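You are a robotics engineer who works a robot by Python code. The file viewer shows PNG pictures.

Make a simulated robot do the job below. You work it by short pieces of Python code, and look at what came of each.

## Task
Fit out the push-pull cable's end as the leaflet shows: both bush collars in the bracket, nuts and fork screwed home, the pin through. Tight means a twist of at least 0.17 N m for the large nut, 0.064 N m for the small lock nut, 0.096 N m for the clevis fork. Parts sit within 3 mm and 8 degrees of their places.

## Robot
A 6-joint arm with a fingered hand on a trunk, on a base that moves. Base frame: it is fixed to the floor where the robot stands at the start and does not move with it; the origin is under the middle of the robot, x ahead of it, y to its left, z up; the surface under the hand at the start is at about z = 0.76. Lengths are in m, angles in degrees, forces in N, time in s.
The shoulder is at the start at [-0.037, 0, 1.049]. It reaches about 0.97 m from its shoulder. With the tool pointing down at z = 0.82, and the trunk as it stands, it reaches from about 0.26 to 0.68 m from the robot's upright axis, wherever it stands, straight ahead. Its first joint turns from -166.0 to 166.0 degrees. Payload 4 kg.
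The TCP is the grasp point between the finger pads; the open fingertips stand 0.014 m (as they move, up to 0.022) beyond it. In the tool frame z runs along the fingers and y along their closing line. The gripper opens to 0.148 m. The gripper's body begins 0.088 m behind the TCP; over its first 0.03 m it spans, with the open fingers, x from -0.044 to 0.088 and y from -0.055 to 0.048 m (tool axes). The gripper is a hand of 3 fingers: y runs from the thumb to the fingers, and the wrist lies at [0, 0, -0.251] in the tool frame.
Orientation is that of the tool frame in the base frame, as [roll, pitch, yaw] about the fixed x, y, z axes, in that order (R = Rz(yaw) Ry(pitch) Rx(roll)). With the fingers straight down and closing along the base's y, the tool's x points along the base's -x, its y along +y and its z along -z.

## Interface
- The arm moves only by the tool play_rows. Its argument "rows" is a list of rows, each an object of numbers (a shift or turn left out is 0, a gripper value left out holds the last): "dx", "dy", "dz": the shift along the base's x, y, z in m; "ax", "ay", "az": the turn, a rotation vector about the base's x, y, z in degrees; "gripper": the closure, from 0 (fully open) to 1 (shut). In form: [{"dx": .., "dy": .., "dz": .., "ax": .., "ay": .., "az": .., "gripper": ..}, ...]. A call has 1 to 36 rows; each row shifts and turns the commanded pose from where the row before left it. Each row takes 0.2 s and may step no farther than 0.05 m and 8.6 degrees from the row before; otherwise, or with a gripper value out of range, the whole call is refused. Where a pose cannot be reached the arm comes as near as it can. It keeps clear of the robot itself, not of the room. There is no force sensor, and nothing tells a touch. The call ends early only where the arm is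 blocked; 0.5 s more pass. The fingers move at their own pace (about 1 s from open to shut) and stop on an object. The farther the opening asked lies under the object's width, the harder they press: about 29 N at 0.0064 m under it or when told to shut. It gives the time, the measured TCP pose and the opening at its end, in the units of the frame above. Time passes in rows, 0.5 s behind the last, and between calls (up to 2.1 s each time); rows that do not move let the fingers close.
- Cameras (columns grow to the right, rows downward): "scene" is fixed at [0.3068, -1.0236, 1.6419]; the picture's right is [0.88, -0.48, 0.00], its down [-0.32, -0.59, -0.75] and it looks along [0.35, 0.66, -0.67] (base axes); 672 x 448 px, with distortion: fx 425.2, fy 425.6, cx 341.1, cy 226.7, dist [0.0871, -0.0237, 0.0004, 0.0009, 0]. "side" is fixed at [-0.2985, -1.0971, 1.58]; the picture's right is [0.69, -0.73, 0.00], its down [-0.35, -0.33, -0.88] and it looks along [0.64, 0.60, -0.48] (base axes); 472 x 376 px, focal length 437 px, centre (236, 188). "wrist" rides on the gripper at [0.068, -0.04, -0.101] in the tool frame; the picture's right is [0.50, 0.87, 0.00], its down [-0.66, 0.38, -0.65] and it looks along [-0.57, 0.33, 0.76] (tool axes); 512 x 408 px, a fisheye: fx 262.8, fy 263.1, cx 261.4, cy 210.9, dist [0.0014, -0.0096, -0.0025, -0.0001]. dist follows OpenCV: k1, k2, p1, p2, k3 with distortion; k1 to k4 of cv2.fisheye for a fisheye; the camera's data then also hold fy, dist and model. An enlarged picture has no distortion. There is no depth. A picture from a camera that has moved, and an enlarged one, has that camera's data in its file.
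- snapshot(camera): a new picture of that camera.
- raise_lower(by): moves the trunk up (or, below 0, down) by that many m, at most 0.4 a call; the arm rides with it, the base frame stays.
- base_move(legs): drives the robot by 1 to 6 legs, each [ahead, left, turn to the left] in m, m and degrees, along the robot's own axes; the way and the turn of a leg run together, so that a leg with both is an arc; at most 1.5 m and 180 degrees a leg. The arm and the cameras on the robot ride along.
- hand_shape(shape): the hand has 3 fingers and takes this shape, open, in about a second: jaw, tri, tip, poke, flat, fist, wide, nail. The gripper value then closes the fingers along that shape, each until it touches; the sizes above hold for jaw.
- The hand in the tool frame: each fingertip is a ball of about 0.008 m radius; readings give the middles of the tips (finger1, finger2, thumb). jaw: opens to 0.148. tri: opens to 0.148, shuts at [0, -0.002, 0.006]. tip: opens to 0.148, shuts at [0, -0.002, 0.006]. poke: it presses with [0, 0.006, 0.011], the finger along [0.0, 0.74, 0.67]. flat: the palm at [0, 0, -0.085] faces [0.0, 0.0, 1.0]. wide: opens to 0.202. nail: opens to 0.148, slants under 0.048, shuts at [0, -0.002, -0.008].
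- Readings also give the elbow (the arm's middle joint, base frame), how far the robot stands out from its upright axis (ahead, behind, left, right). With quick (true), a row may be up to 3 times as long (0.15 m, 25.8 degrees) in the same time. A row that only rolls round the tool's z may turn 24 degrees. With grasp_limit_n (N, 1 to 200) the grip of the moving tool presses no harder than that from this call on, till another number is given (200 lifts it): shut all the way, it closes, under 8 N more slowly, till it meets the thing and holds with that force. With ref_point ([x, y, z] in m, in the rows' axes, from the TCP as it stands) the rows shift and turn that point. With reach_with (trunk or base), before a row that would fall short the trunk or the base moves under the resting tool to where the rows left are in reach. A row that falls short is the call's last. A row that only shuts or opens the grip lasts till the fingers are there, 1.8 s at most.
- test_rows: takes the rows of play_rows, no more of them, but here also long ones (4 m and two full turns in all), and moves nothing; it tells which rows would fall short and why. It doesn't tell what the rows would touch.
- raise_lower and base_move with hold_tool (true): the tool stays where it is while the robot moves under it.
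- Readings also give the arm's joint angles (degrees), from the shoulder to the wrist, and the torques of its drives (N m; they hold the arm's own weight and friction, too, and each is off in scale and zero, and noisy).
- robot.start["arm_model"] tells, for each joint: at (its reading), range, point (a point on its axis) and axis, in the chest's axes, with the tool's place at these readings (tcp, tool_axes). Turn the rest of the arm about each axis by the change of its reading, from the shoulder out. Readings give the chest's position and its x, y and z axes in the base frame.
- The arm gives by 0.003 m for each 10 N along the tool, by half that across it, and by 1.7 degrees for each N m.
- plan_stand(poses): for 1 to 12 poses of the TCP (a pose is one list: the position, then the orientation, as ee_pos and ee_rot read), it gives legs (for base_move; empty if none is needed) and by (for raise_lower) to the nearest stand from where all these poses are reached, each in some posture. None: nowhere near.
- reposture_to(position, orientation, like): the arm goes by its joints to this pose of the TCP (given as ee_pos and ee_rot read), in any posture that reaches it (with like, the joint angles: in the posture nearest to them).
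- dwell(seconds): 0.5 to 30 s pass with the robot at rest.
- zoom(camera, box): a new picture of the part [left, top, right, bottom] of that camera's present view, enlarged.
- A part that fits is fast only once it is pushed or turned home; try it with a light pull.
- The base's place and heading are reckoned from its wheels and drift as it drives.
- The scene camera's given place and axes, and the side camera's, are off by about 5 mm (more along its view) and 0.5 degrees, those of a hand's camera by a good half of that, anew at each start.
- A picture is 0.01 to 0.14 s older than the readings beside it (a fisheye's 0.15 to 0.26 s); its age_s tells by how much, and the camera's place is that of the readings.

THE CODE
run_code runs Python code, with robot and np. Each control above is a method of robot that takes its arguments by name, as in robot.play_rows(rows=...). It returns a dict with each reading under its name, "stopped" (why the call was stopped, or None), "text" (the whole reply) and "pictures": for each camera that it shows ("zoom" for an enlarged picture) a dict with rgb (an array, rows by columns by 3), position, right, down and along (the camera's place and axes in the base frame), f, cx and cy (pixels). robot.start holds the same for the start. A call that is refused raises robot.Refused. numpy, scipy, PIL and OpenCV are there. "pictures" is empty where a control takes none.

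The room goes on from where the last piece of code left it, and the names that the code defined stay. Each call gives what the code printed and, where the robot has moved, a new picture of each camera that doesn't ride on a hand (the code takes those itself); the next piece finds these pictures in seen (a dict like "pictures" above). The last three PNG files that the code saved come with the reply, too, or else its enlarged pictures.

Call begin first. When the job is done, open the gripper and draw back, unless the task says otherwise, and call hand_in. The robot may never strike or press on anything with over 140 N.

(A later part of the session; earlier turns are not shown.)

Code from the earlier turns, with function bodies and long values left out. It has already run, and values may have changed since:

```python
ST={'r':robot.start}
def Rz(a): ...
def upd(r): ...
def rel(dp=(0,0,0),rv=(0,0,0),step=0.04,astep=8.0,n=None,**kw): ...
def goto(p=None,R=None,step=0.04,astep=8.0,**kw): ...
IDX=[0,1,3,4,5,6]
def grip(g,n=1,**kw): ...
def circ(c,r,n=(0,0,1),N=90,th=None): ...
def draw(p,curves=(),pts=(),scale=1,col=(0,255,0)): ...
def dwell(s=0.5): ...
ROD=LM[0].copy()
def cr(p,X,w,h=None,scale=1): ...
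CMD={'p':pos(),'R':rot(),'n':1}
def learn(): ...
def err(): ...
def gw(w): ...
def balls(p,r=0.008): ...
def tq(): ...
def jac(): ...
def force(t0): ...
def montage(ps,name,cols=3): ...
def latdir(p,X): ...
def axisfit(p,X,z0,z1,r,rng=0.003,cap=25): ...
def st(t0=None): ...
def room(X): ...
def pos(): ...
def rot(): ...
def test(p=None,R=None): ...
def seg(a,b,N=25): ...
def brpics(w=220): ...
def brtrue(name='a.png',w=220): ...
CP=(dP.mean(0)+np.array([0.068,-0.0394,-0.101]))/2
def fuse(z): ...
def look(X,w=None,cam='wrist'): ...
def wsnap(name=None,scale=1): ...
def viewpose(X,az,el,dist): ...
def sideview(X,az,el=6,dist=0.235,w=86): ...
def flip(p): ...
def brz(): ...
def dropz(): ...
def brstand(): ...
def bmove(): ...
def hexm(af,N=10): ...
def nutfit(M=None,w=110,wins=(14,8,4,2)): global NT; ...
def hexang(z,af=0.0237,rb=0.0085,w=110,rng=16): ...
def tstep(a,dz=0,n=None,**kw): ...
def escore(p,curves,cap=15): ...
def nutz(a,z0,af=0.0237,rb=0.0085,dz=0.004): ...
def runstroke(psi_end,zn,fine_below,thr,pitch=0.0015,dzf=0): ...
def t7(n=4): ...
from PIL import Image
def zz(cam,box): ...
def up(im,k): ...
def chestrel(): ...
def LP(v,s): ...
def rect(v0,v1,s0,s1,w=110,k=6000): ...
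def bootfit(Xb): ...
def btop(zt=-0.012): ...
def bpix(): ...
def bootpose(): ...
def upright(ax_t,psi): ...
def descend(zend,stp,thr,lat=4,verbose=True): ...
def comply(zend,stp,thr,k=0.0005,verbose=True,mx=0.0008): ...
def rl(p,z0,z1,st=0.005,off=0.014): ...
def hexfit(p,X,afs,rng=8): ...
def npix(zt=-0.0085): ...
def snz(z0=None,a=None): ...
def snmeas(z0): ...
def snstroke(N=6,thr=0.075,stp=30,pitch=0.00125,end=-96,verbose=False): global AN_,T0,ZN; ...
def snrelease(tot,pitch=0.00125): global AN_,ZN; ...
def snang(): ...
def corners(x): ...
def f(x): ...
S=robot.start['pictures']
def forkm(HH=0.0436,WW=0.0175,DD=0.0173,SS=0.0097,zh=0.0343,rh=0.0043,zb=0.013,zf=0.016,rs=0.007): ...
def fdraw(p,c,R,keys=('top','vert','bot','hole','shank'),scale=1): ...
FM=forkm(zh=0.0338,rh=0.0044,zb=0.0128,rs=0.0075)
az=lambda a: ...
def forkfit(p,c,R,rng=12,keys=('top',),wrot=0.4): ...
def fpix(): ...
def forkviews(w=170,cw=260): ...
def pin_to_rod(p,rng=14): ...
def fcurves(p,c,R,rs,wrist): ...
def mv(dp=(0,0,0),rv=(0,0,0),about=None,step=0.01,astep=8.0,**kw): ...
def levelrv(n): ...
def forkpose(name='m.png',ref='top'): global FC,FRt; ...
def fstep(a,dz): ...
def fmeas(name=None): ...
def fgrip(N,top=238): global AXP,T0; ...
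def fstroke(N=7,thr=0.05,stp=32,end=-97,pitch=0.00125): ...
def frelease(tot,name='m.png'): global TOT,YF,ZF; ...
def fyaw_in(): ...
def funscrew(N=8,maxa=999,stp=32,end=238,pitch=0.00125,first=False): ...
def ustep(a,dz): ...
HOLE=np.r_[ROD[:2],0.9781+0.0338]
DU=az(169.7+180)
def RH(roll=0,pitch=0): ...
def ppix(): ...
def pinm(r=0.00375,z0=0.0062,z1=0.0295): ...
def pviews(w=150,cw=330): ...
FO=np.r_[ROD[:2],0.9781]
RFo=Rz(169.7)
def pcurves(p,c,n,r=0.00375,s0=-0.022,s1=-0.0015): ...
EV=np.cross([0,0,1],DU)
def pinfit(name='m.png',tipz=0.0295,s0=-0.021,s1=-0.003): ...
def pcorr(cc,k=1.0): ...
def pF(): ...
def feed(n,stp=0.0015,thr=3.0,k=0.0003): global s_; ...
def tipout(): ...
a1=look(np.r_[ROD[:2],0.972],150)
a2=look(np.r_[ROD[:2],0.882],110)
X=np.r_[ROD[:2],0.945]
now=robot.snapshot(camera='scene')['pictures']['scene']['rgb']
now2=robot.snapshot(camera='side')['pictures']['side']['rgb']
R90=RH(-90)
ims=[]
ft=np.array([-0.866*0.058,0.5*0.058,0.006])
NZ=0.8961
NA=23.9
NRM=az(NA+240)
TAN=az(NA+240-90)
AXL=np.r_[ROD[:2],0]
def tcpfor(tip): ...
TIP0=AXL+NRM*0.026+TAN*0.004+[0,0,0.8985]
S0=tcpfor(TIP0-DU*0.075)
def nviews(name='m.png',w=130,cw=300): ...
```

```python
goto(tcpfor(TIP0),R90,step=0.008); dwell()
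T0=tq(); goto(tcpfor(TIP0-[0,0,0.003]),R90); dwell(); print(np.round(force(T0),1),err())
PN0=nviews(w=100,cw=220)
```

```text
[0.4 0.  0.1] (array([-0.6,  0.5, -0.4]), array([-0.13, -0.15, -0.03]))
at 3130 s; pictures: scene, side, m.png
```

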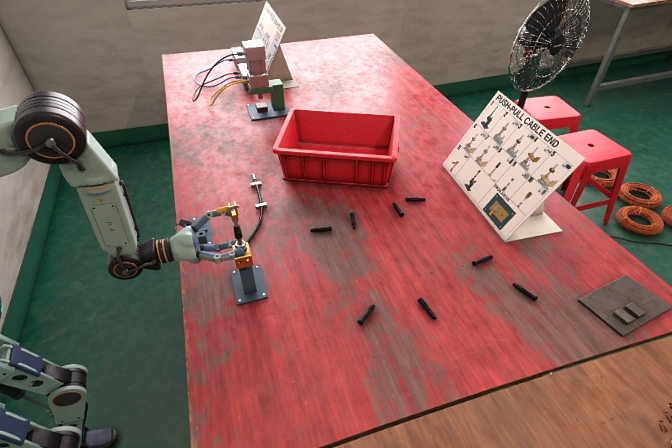

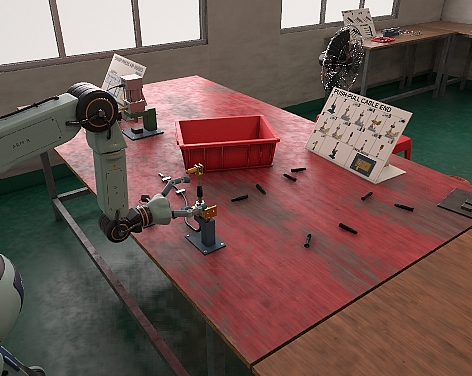

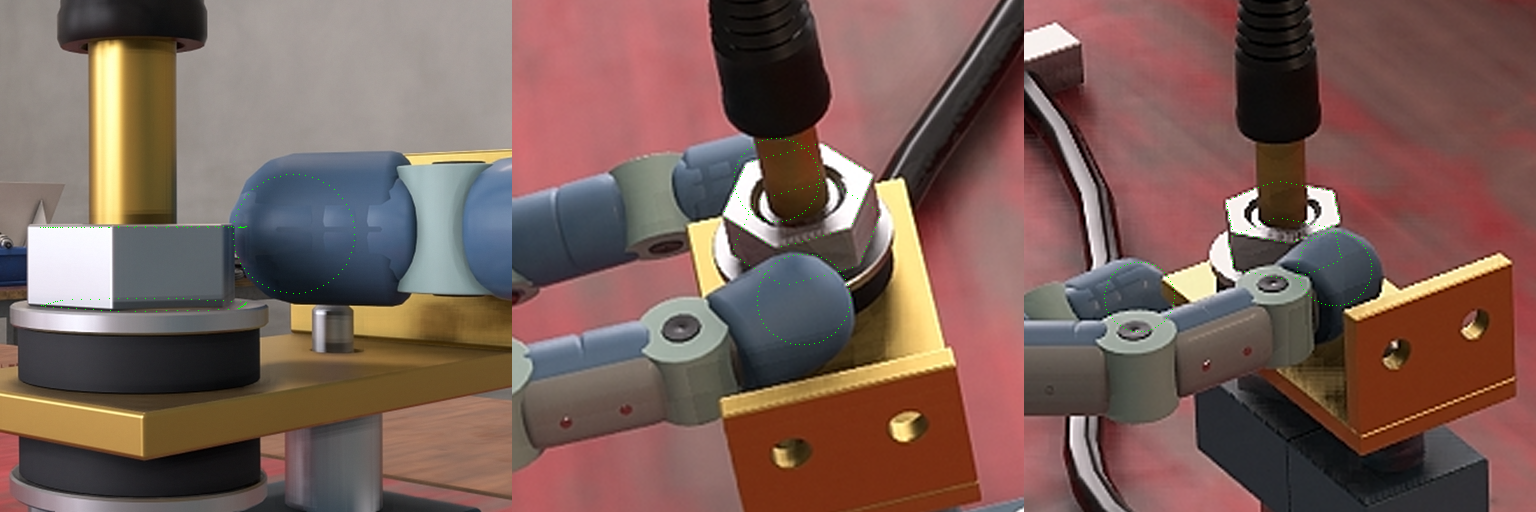

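```python
rel((0,0,-0.0007)); dwell()
def tavg(n):
    v=[]
    for i in range(n): dwell(); v.append(tq())
    return np.mean(v,0)
T0=tavg(5)
def tipc(): return pos()+rot()@np.array(ST['r']['fingertips'][1])
def force_at(X,t):
    J=jac(); Jv=J[:,:3]+np.cross(J[:,3:],X-pos()); d=(t-T0)[IDX]; w=np.array([1/0.15,1/0.6,1/0.15,1/0.04,1/0.04,1/0.02])
    F=-np.linalg.lstsq(Jv*w[:,None],d*w,rcond=None)[0]; return F,np.round(d+Jv@F,2)
def nutang():
    """angle of the large nut from its upright edges in the level wrist view"""
    p=look(AXL+[0,0,0.8915],86); v=p['position']-ROD; a0=np.degrees(np.arctan2(v[1],v[0])); l=latdir(p,ROD)
    o,_,_=axisfit(p,ROD,0.899,0.912,0.0055); A0=AXL+l*o
    As=np.arange(NA-25,NA+6,0.2); sc=[]
    for a in As:
        cv=[seg(A0+az(a+30+60*k)*0.01368+[0,0,0.889],A0+az(a+30+60*k)*0.01368+[0,0,0.894],8) for k in range(6) if abs((a+30+60*k-a0+180)%360-180)<50]
        sc.append(escore(p,cv,60))
    return round(float(As[np.argmax(sc)]),1),p
print(nutang()[0])
PD=-NRM*np.cos(np.radians(12))+TAN*np.sin(np.radians(12))
def pstep(d,n=2):
    rel(d); t=tavg(n); tc=tipc(); s_t=min((tc-AXL)@TAN,0.0068); Xc=AXL+NRM*0.01185+TAN*s_t+[0,0,0.895]
    F,res=force_at(Xc,t); Fn=F@NRM; Ft=-F@TAN; M=Fn*s_t+Ft*0.01185; a,p=nutang()
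    print('tip n',round((tc-AXL)@NRM*1000,1),'t',round((tc-AXL)@TAN*1000,1),'Fn',round(Fn,1),'Ft',round(Ft,1),'Fz',round(F[2],1),'twist',round(M,3),'nut',a,res)
    return Fn,M,a
for i in range(12):
    Fn,M,a=pstep(-NRM*0.001 if i<5 else PD*0.001)
    if Fn>6: break
nviews(w=100,cw=220);
```

```text
24.1
tip n 26.7 t 5.0 Fn -0.0 Ft -0.2 Fz 0.2 twist -0.002 nut 24.1 [-0.13 -0.07 -0.04  0.02 -0.    0.01]
tip n 25.0 t 5.0 Fn -0.1 Ft -0.0 Fz -0.0 twist -0.001 nut 24.1 [-0.08 -0.06 -0.02  0.01 -0.    0.01]
tip n 24.0 t 4.3 Fn -0.1 Ft 0.1 Fz -0.0 twist 0.001 nut 24.3 [ 0.05 -0.1   0.02 -0.01 -0.   -0.  ]
tip n 22.7 t 5.3 Fn -0.0 Ft -0.1 Fz 0.1 twist -0.001 nut 24.1 [-0.03 -0.1  -0.01  0.01  0.01 -0.01]
tip n 20.5 t 5.3 Fn 0.0 Ft -0.1 Fz -0.0 twist -0.001 nut 23.9 [-0.16 -0.1  -0.05  0.03  0.01 -0.01]
tip n 21.7 t 5.4 Fn 0.0 Ft 0.2 Fz 0.1 twist 0.002 nut 24.1 [-0.08 -0.05 -0.02  0.01  0.    0.  ]
tip n 20.3 t 5.4 Fn 0.4 Ft 0.2 Fz 0.1 twist 0.004 nut 24.1 [ 0.05 -0.16  0.02 -0.01 -0.    0.  ]
tip n 19.7 t 5.4 Fn 1.3 Ft 0.4 Fz -0.1 twist 0.012 nut 23.9 [ 0.03 -0.26  0.02 -0.01  0.01 -0.01]
tip n 18.5 t 5.2 Fn 2.1 Ft 0.3 Fz -0.4 twist 0.014 nut 23.9 [-0.18 -0.39 -0.05  0.03  0.01  0.  ]
tip n 19.3 t 6.1 Fn 3.5 Ft 0.8 Fz -0.4 twist 0.031 nut 24.1 [-0.02 -0.17  0.    0.    0.02 -0.02]
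tip n 18.8 t 5.6 Fn 5.4 Ft 0.2 Fz 0.6 twist 0.032 nut 24.1 [ 0.19  0.06  0.07 -0.04  0.01 -0.02]
tip n 17.2 t 4.8 Fn 7.8 Ft 0.2 Fz 0.7 twist 0.04 nut 23.9 [ 0.41  0.69  0.13 -0.08  0.   -0.02]
at 3151 s; pictures: scene, side, m.png
```

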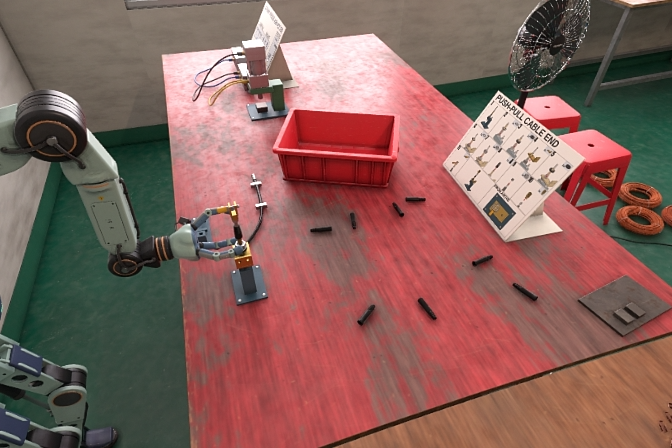

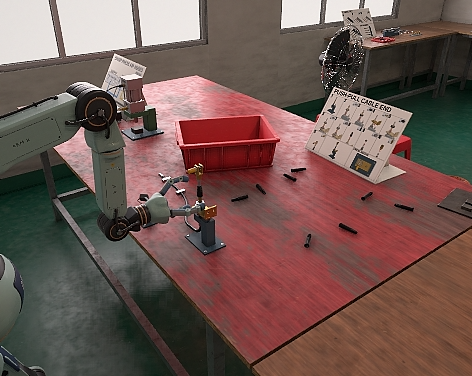

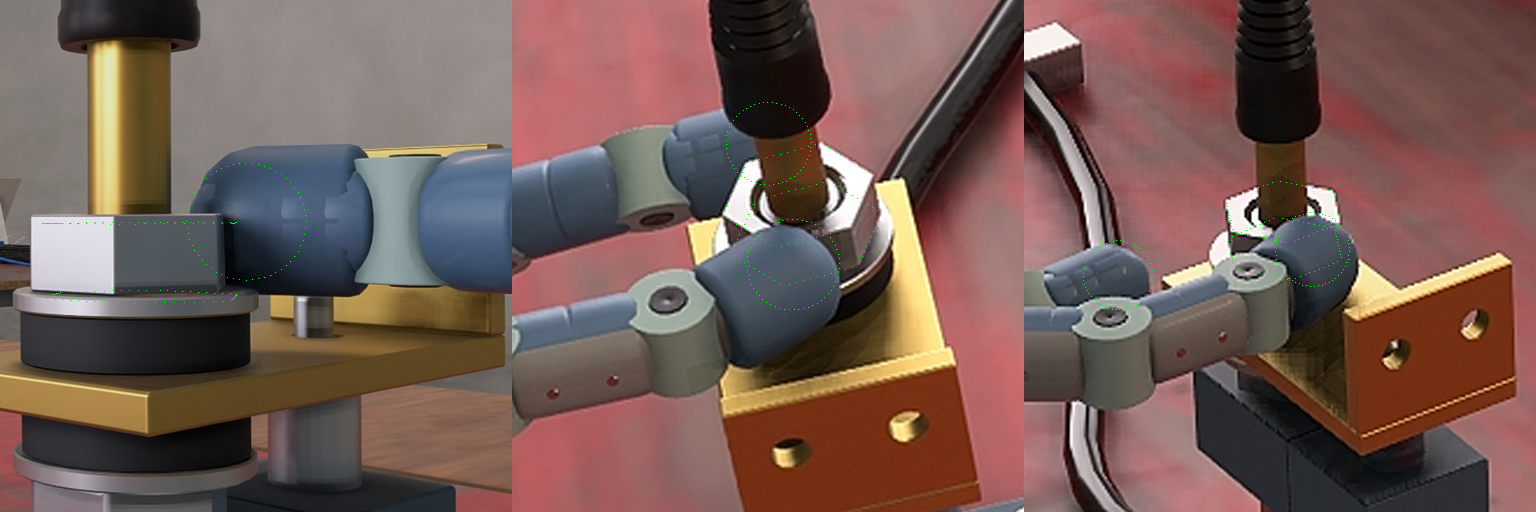

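```python
for i in range(16):
    Fn,M,a=pstep(-NRM*0.001+TAN*0.0007)
    if Fn>27 or M>0.235 or a<22.3 or Fn<3: break
nviews(w=100,cw=220);
```

```text
tip n 19.7 t 7.7 Fn 10.6 Ft 0.2 Fz 0.5 twist 0.074 nut 24.1 [ 0.13  0.17  0.04 -0.02 -0.   -0.  ]
tip n 15.4 t 9.2 Fn 13.2 Ft -1.6 Fz 0.3 twist 0.07 nut 23.9 [ 0.3  -0.14  0.13 -0.06 -0.03  0.03]
tip n 12.4 t 12.5 Fn 9.0 Ft -5.1 Fz 0.2 twist 0.0 nut 24.1 [ 0.56 -0.71  0.27 -0.1  -0.02  0.01]
tip n 12.2 t 12.6 Fn 7.7 Ft -4.5 Fz 0.5 twist -0.0 nut 23.9 [ 0.85 -0.58  0.39 -0.16 -0.01 -0.02]
tip n 11.2 t 11.5 Fn 7.1 Ft -3.4 Fz 0.3 twist 0.009 nut 23.9 [ 0.63 -0.34  0.29 -0.12 -0.03  0.01]
tip n 10.6 t 13.1 Fn 7.3 Ft -2.7 Fz -0.3 twist 0.018 nut 23.9 [ 0.43 -0.36  0.2  -0.08 -0.03  0.02]
tip n 8.8 t 14.1 Fn 7.3 Ft -2.5 Fz -0.2 twist 0.019 nut 24.1 [ 0.53 -0.4   0.25 -0.1  -0.02  0.  ]
tip n 7.0 t 13.4 Fn 7.1 Ft -2.7 Fz 0.1 twist 0.016 nut 24.3 [ 0.24 -0.64  0.14 -0.04 -0.01  0.01]
tip n 6.7 t 14.6 Fn 7.0 Ft -3.1 Fz 0.2 twist 0.011 nut 24.1 [ 0.59 -0.3   0.28 -0.11  0.01 -0.03]
tip n 6.6 t 14.6 Fn 6.6 Ft -2.8 Fz 0.3 twist 0.012 nut 24.1 [ 0.36 -0.45  0.19 -0.07 -0.01  0.  ]
tip n 6.1 t 16.7 Fn 6.2 Ft -2.6 Fz -0.0 twist 0.012 nut 24.1 [ 0.32 -0.3   0.16 -0.06 -0.03  0.03]
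tip n 5.3 t 17.6 Fn 6.6 Ft -2.0 Fz -0.1 twist 0.02 nut 24.1 [ 0.35 -0.36  0.18 -0.06 -0.   -0.01]
tip n 3.9 t 18.3 Fn 4.9 Ft -2.0 Fz -0.1 twist 0.01 nut 24.3 [ 0.13 -0.23  0.07 -0.02 -0.    0.  ]
tip n 2.1 t 18.8 Fn 4.2 Ft -2.2 Fz 0.1 twist 0.002 nut 24.3 [ 0.19 -0.28  0.1  -0.03 -0.01  0.01]
tip n 0.7 t 18.2 Fn 3.8 Ft -2.2 Fz -0.2 twist 0.0 nut 24.1 [ 0.39 -0.3   0.21 -0.07 -0.02  0.01]
tip n 1.0 t 18.5 Fn 4.0 Ft -2.4 Fz 0.4 twist -0.002 nut 24.3 [ 0.31 -0.22  0.17 -0.06 -0.   -0.01]
at 3176 s; pictures: scene, side, m.png
```

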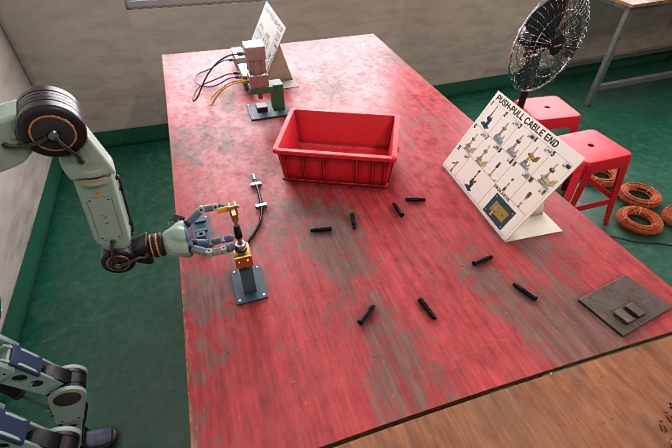

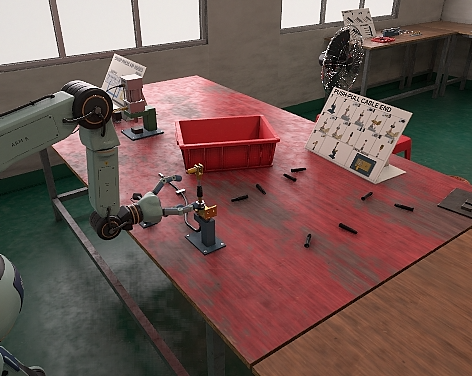

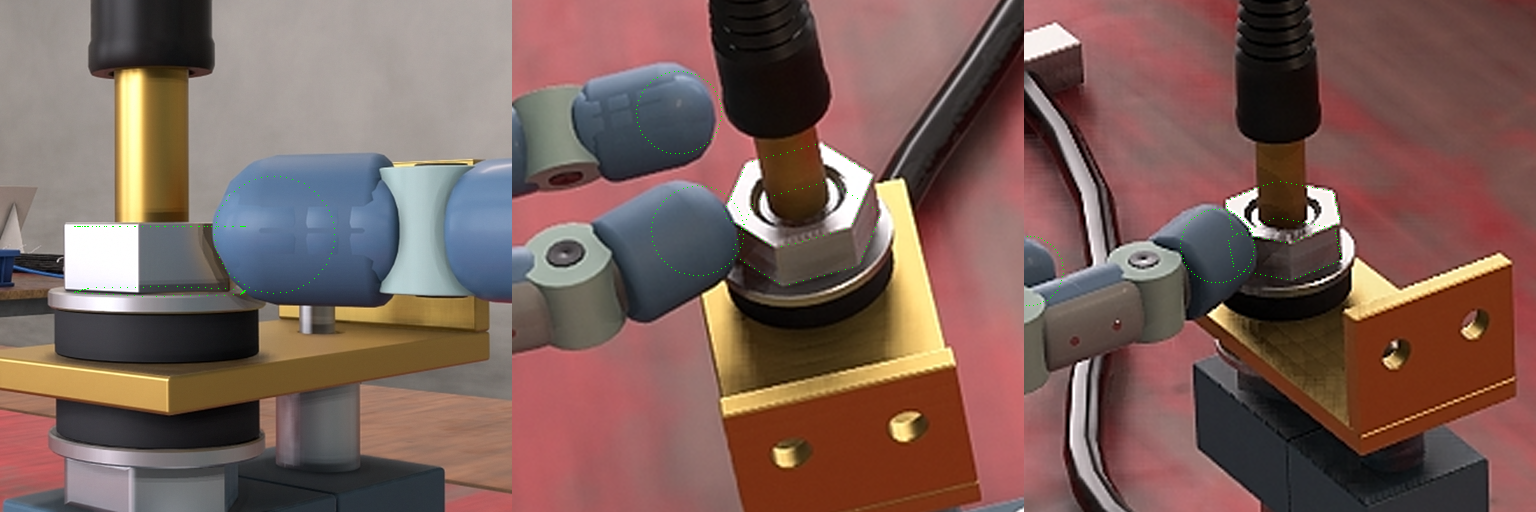

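```python
rel(TAN*0.009+NRM*0.003,step=0.004); dwell(); print(np.round(force_at(tipc(),tq())[0],1))
def tipto(n,t,z=0.8948,step=0.006): goto(tcpfor(AXL+NRM*n+TAN*t+[0,0,z]),R90,step=step); dwell()
tipto(0.028,0.028); tipto(0.028,0.008); tipto(0.0255,-0.003); tipto(0.0225,-0.003)
T0=tavg(5); print(np.round((tipc()-AXL)@NRM*1000,1),np.round((tipc()-AXL)@TAN*1000,1))
HIST=[]
def pstep2(d,n=2):
    rel(d); t=tavg(n); tc=tipc(); tt=(tc-AXL)@TAN; s_t=float(np.clip(tt,-0.0068,0.0068)); Xc=AXL+NRM*0.01185+TAN*s_t+[0,0,0.895]
    F,res=force_at(Xc,t); Fn=F@NRM; Ft=-F@TAN; M=Fn*s_t+Ft*0.01185; a,p=nutang(); HIST.append((Fn,Ft,M,a))
    print('tip n',round((tc-AXL)@NRM*1000,1),'t',round(tt*1000,1),'Fn',round(Fn,1),'Ft',round(Ft,1),'Fz',round(F[2],1),'twist',round(M,3),'nut',a)
    return Fn,Ft,M,a,tt
Fn=Ft=0
for i in range(30):
    if Fn<2: d=-NRM*0.001
    elif Ft<0.35*Fn: d=-NRM*0.0008+TAN*0.0007
    elif Ft<0.55*Fn: d=-NRM*0.001+TAN*0.0004
    else: d=-NRM*0.001
    Fn,Ft,M,a,tt=pstep2(d)
    if Fn>27 or M>0.24 or a<22.3 or tt>0.0075: break
nviews(w=100,cw=220);
```

```text
[ 1.4 -0.4 -0. ]
24.4 0.7
tip n 23.1 t -1.1 Fn 0.0 Ft 0.1 Fz -0.1 twist 0.001 nut 24.1
tip n 21.3 t -0.7 Fn 0.0 Ft 0.3 Fz 0.0 twist 0.004 nut 24.1
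tip n 20.9 t -0.9 Fn -0.1 Ft -0.5 Fz 0.0 twist -0.006 nut 23.9
tip n 21.6 t -0.9 Fn 0.4 Ft 0.0 Fz -0.0 twist 0.0 nut 23.9
tip n 18.7 t -2.0 Fn 1.0 Ft -0.8 Fz -0.1 twist -0.011 nut 23.7
tip n 18.2 t -0.5 Fn 2.3 Ft -0.0 Fz -0.2 twist -0.002 nut 23.7
tip n 18.7 t -0.8 Fn 4.4 Ft -0.2 Fz -0.2 twist -0.006 nut 23.9
tip n 18.6 t -0.6 Fn 5.6 Ft 0.4 Fz 0.1 twist 0.001 nut 23.9
tip n 18.7 t 0.1 Fn 7.2 Ft 1.4 Fz -0.4 twist 0.018 nut 23.9
tip n 17.3 t 0.1 Fn 9.2 Ft 1.6 Fz -0.5 twist 0.019 nut 23.9
tip n 17.5 t 0.4 Fn 10.9 Ft 1.8 Fz -0.6 twist 0.025 nut 23.9
tip n 16.7 t 2.3 Fn 11.9 Ft 2.5 Fz -0.1 twist 0.057 nut 23.9
tip n 18.2 t 2.1 Fn 13.8 Ft 2.3 Fz -0.1 twist 0.056 nut 23.7
tip n 17.2 t 1.7 Fn 15.7 Ft 3.3 Fz -0.2 twist 0.066 nut 23.7
tip n 17.1 t 1.9 Fn 18.7 Ft 4.2 Fz -0.6 twist 0.087 nut 23.7
tip n 18.3 t 2.3 Fn 20.6 Ft 4.6 Fz -1.1 twist 0.101 nut 23.9
tip n 17.5 t 2.6 Fn 22.5 Ft 4.2 Fz -0.6 twist 0.108 nut 23.5
tip n 17.1 t 4.8 Fn 23.6 Ft 3.9 Fz -0.2 twist 0.159 nut 23.7
tip n 16.7 t 5.1 Fn 25.3 Ft 4.1 Fz -0.3 twist 0.178 nut 23.5
tip n 2.2 t 12.3 Fn 13.9 Ft -4.8 Fz 4.3 twist 0.038 nut 24.1
at 3217 s; pictures: scene, side, m.png
```

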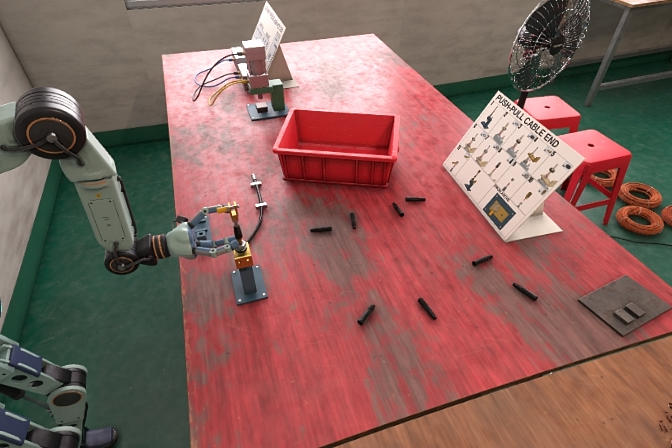

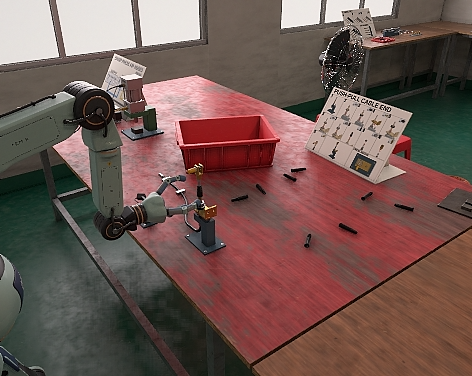

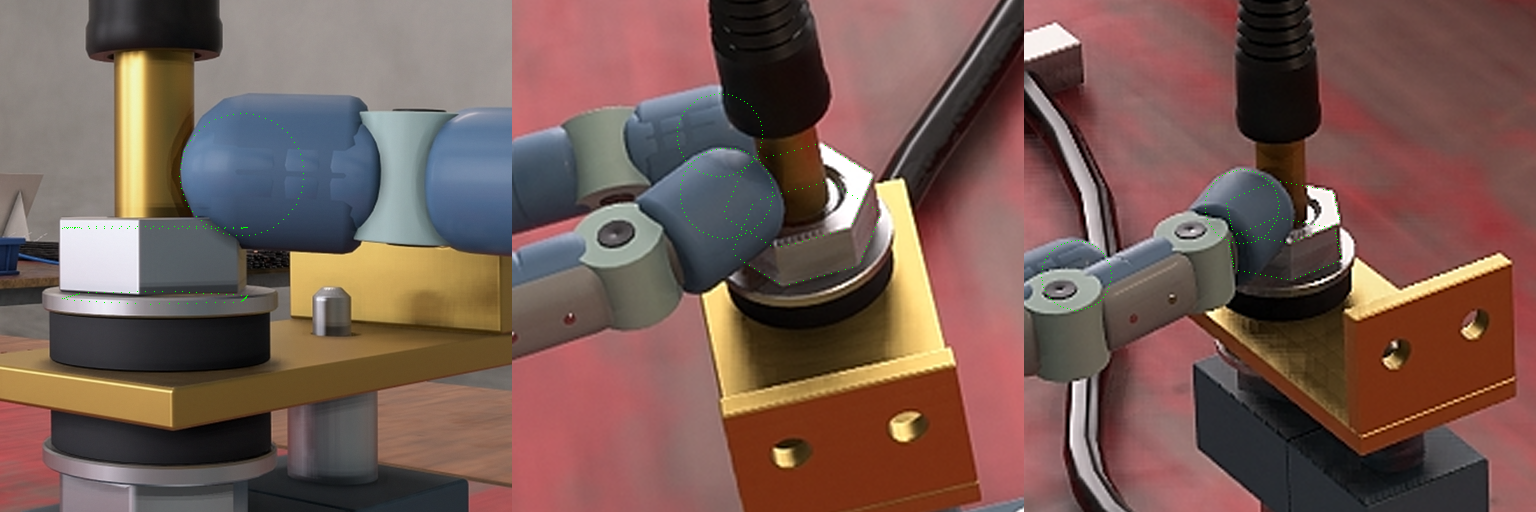

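```python
rel(TAN*0.012+NRM*0.004,step=0.003); dwell(); print(np.round(force_at(tipc(),tq())[0],1))
rel(TAN*0.008); dwell()
ims=[]
for z in (0.8885,0.8873,0.8861,0.8849):
    goto(tcpfor(AXL+NRM*0.012+TAN*0.042+[0,0,z]),R90,step=0.006); dwell()
    p=look(AXL+[0,0,0.8868],86); print(np.round(p['position'],4),nutang()[0])
    im=np.rot90(np.asarray(p['rgb']),1 if p['right'][2]>0 else -1).copy()
    ims.append(up(im[195:320,70:440],4))
Image.fromarray(np.vstack(ims[:3])).save('m.png'); Image.fromarray(ims[3]).save('a.png')
```

```text
[1.6 0.4 2.6]
[ 0.3356 -0.0844  0.8901] 22.5
[ 0.3364 -0.0846  0.888 ] 22.7
[ 0.3358 -0.0845  0.8881] 24.1
[ 0.3355 -0.0847  0.8871] 22.9
at 3225 s; pictures: scene, side, m.png, a.png
```

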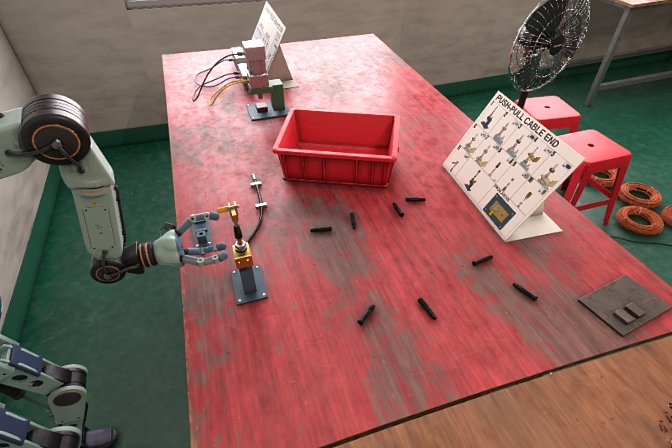

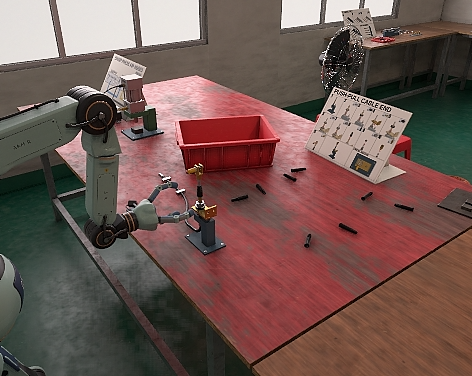

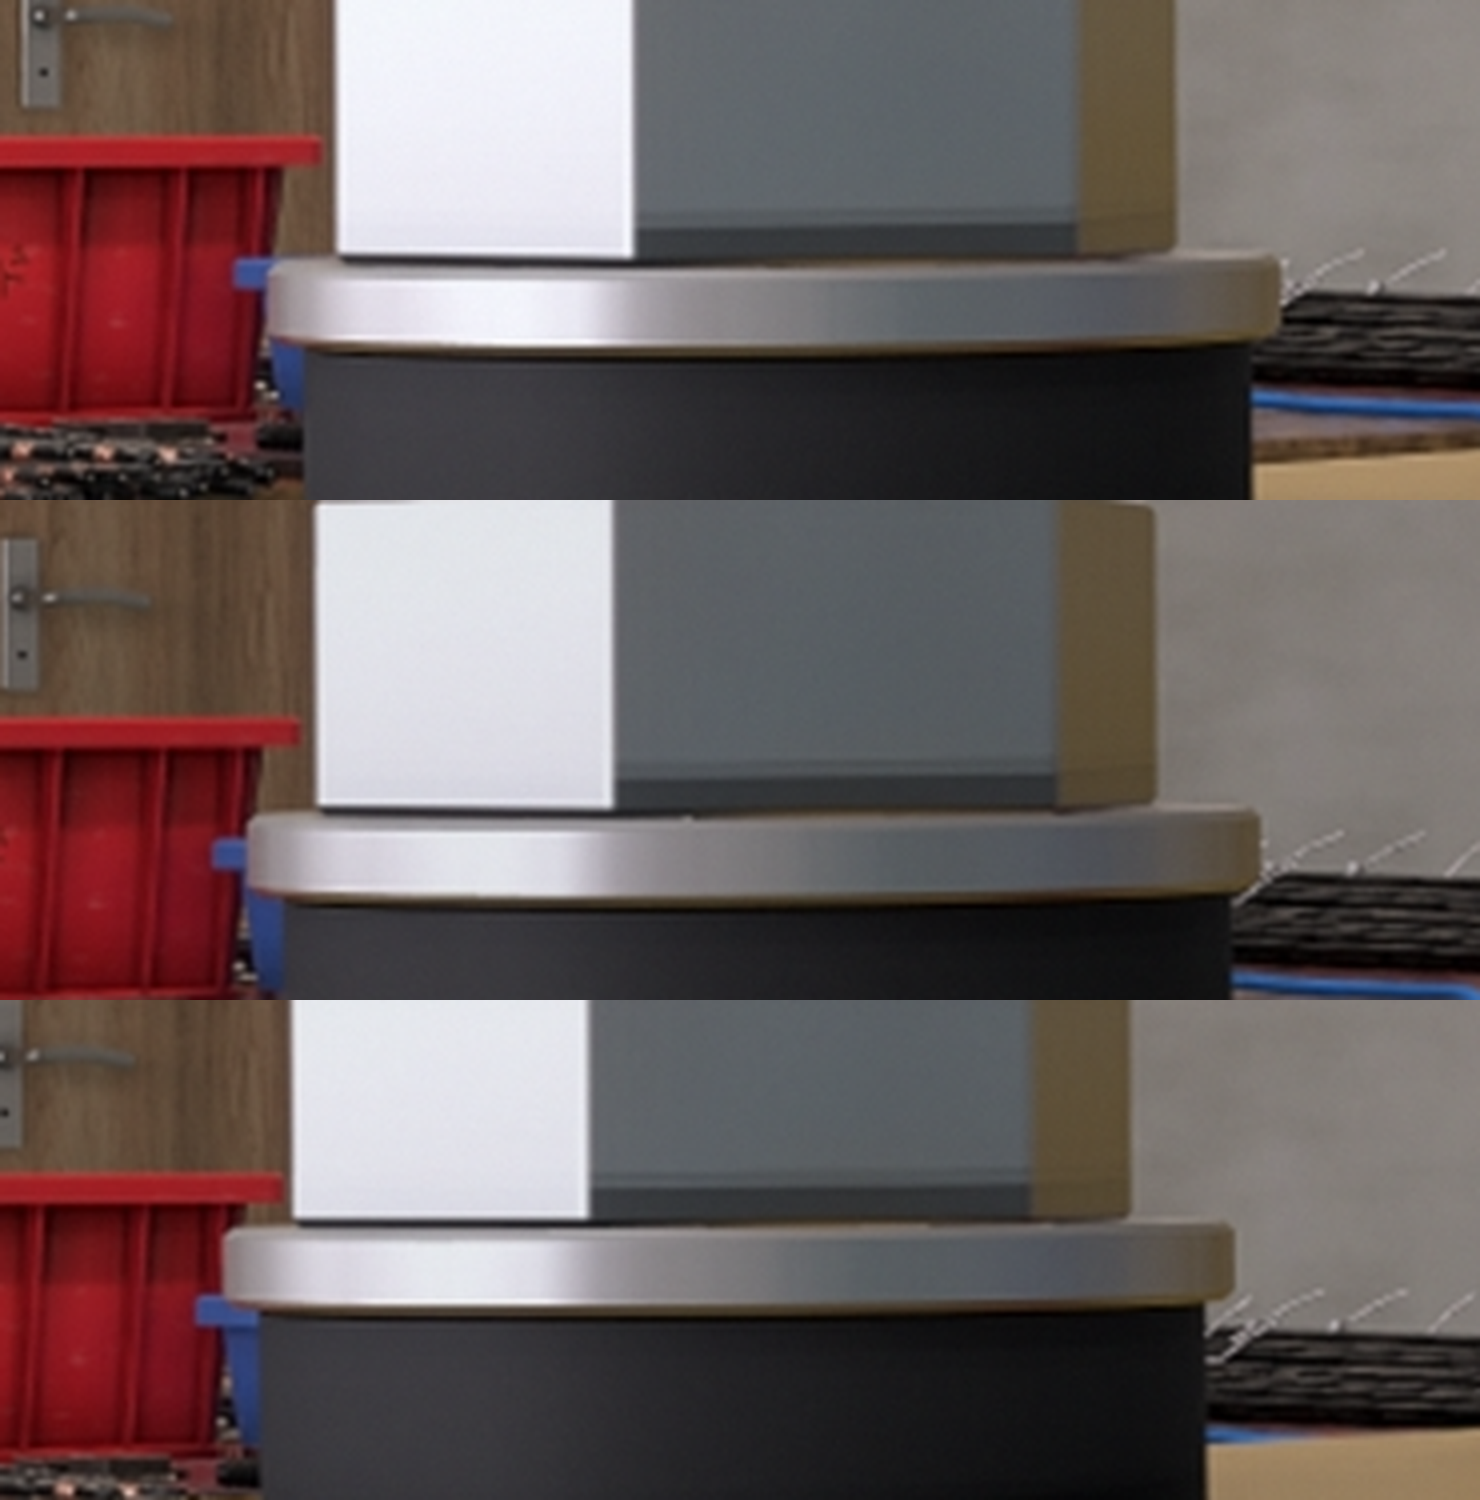

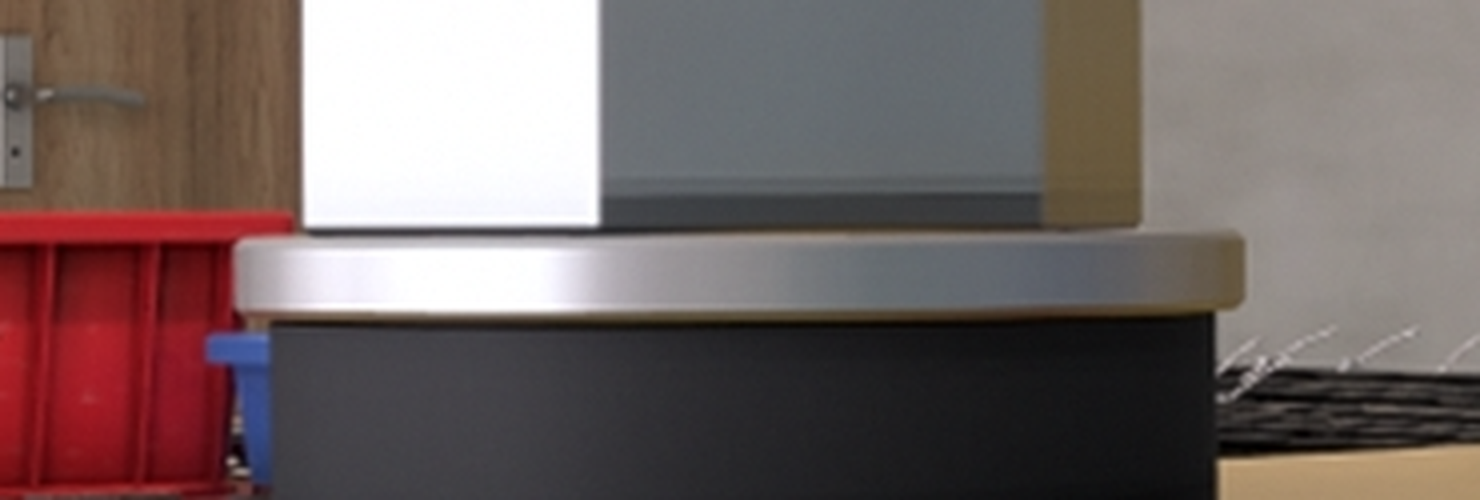

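```python
ims=[]
for z in (0.8755,0.8712):
    goto(tcpfor(AXL+NRM*0.012+TAN*0.055+[0,0,z]),R90,step=0.008); dwell()
    p=look(AXL-EV*0.012+[0,0,0.876],110); ims.append(up(np.rot90(np.asarray(p['rgb']),1 if p['right'][2]>0 else -1).copy(),1.5))
montage(ims,'a.png',2)
rel(-DU*0.035,step=0.015); grip(0,1)
goto(np.r_[CMD['p'][:2],1.15],R90,step=0.03); dwell(1.0)
print('pin tip out',tipout()[0],'hand',np.round(room(pos()),3),ST['r']['grip_width'])
X=np.r_[ROD[:2],0.95]
cv_=[circ(np.r_[ROD[:2],0.9183],0.0087),circ(np.r_[ROD[:2],0.9545],0.0058)]+[FO+C@RFo.T for C in FM['top']]+[AXL+[0,0,NZ]+C@Rz(NA).T for C in hexm(0.0237)]
montage([draw(look(X,cam='side',w=70),cv_,scale=1.5),draw(look(X,cam='scene',w=112),cv_,scale=1.2)],'m.png',2)
```

```text
pin tip out 6.8 hand [ 0.398 -0.106  1.152] 0.147
at 3233 s; pictures: scene, side, a.png, m.png
```

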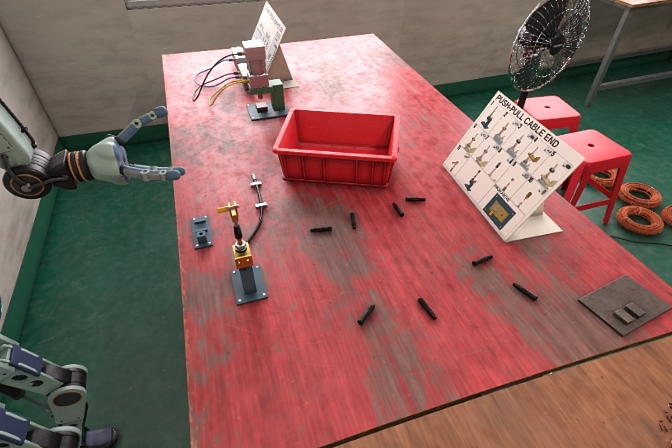

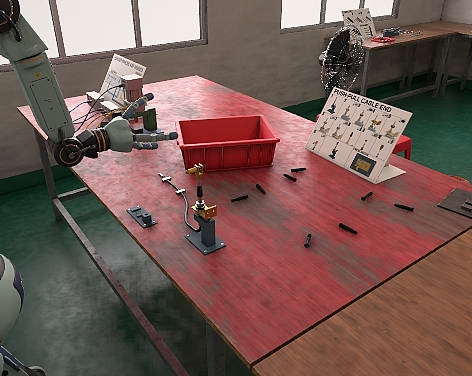

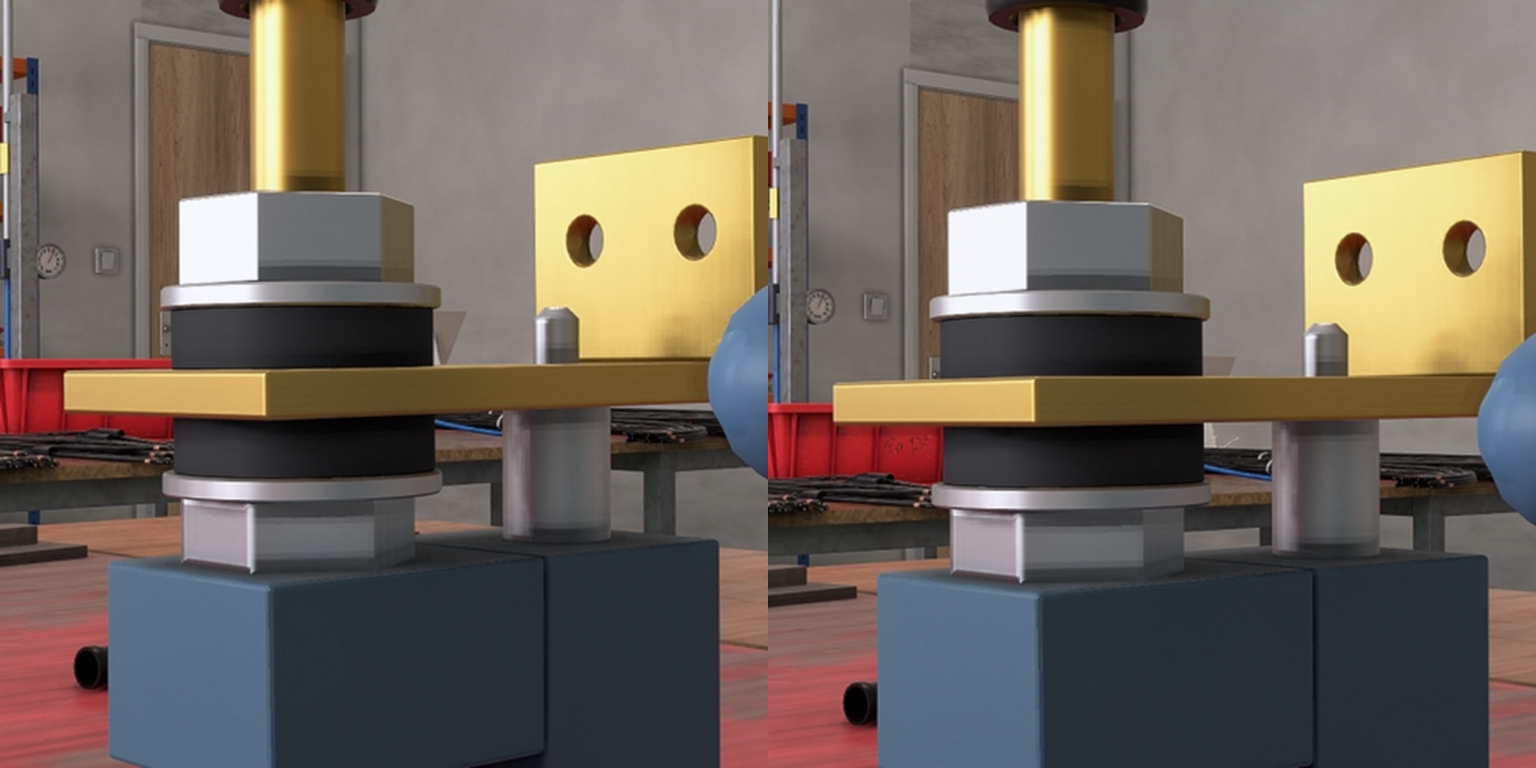

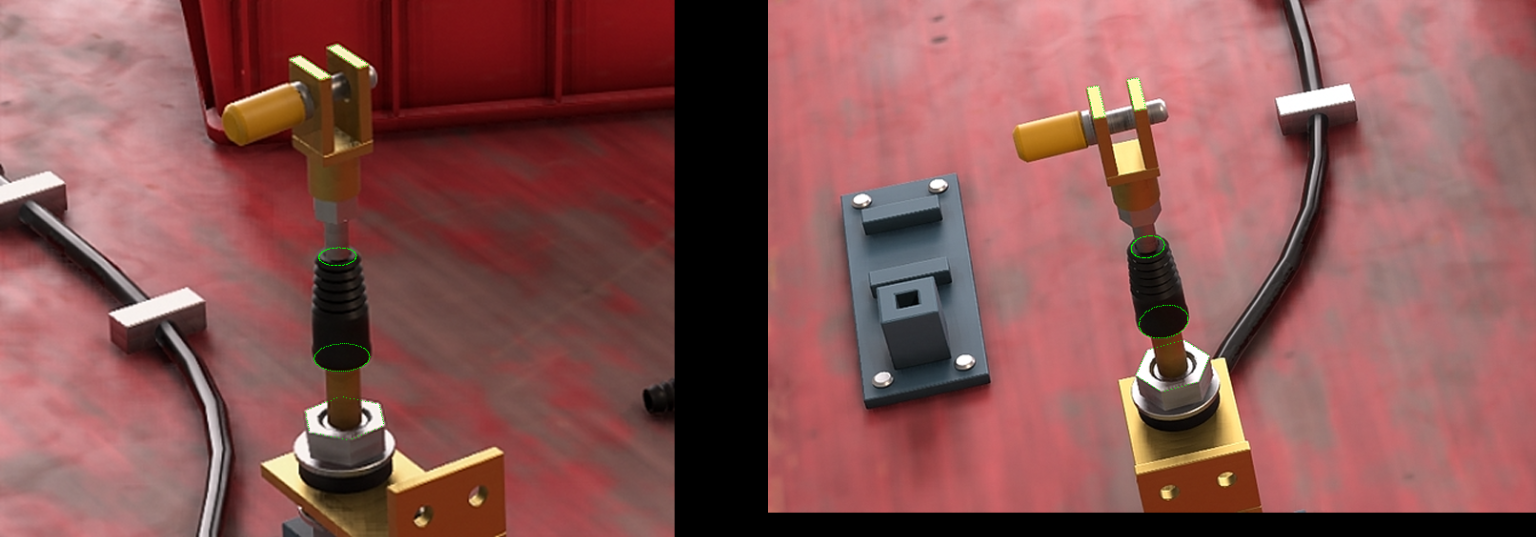

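Request:
hand_in()

```text
Handed in.
```

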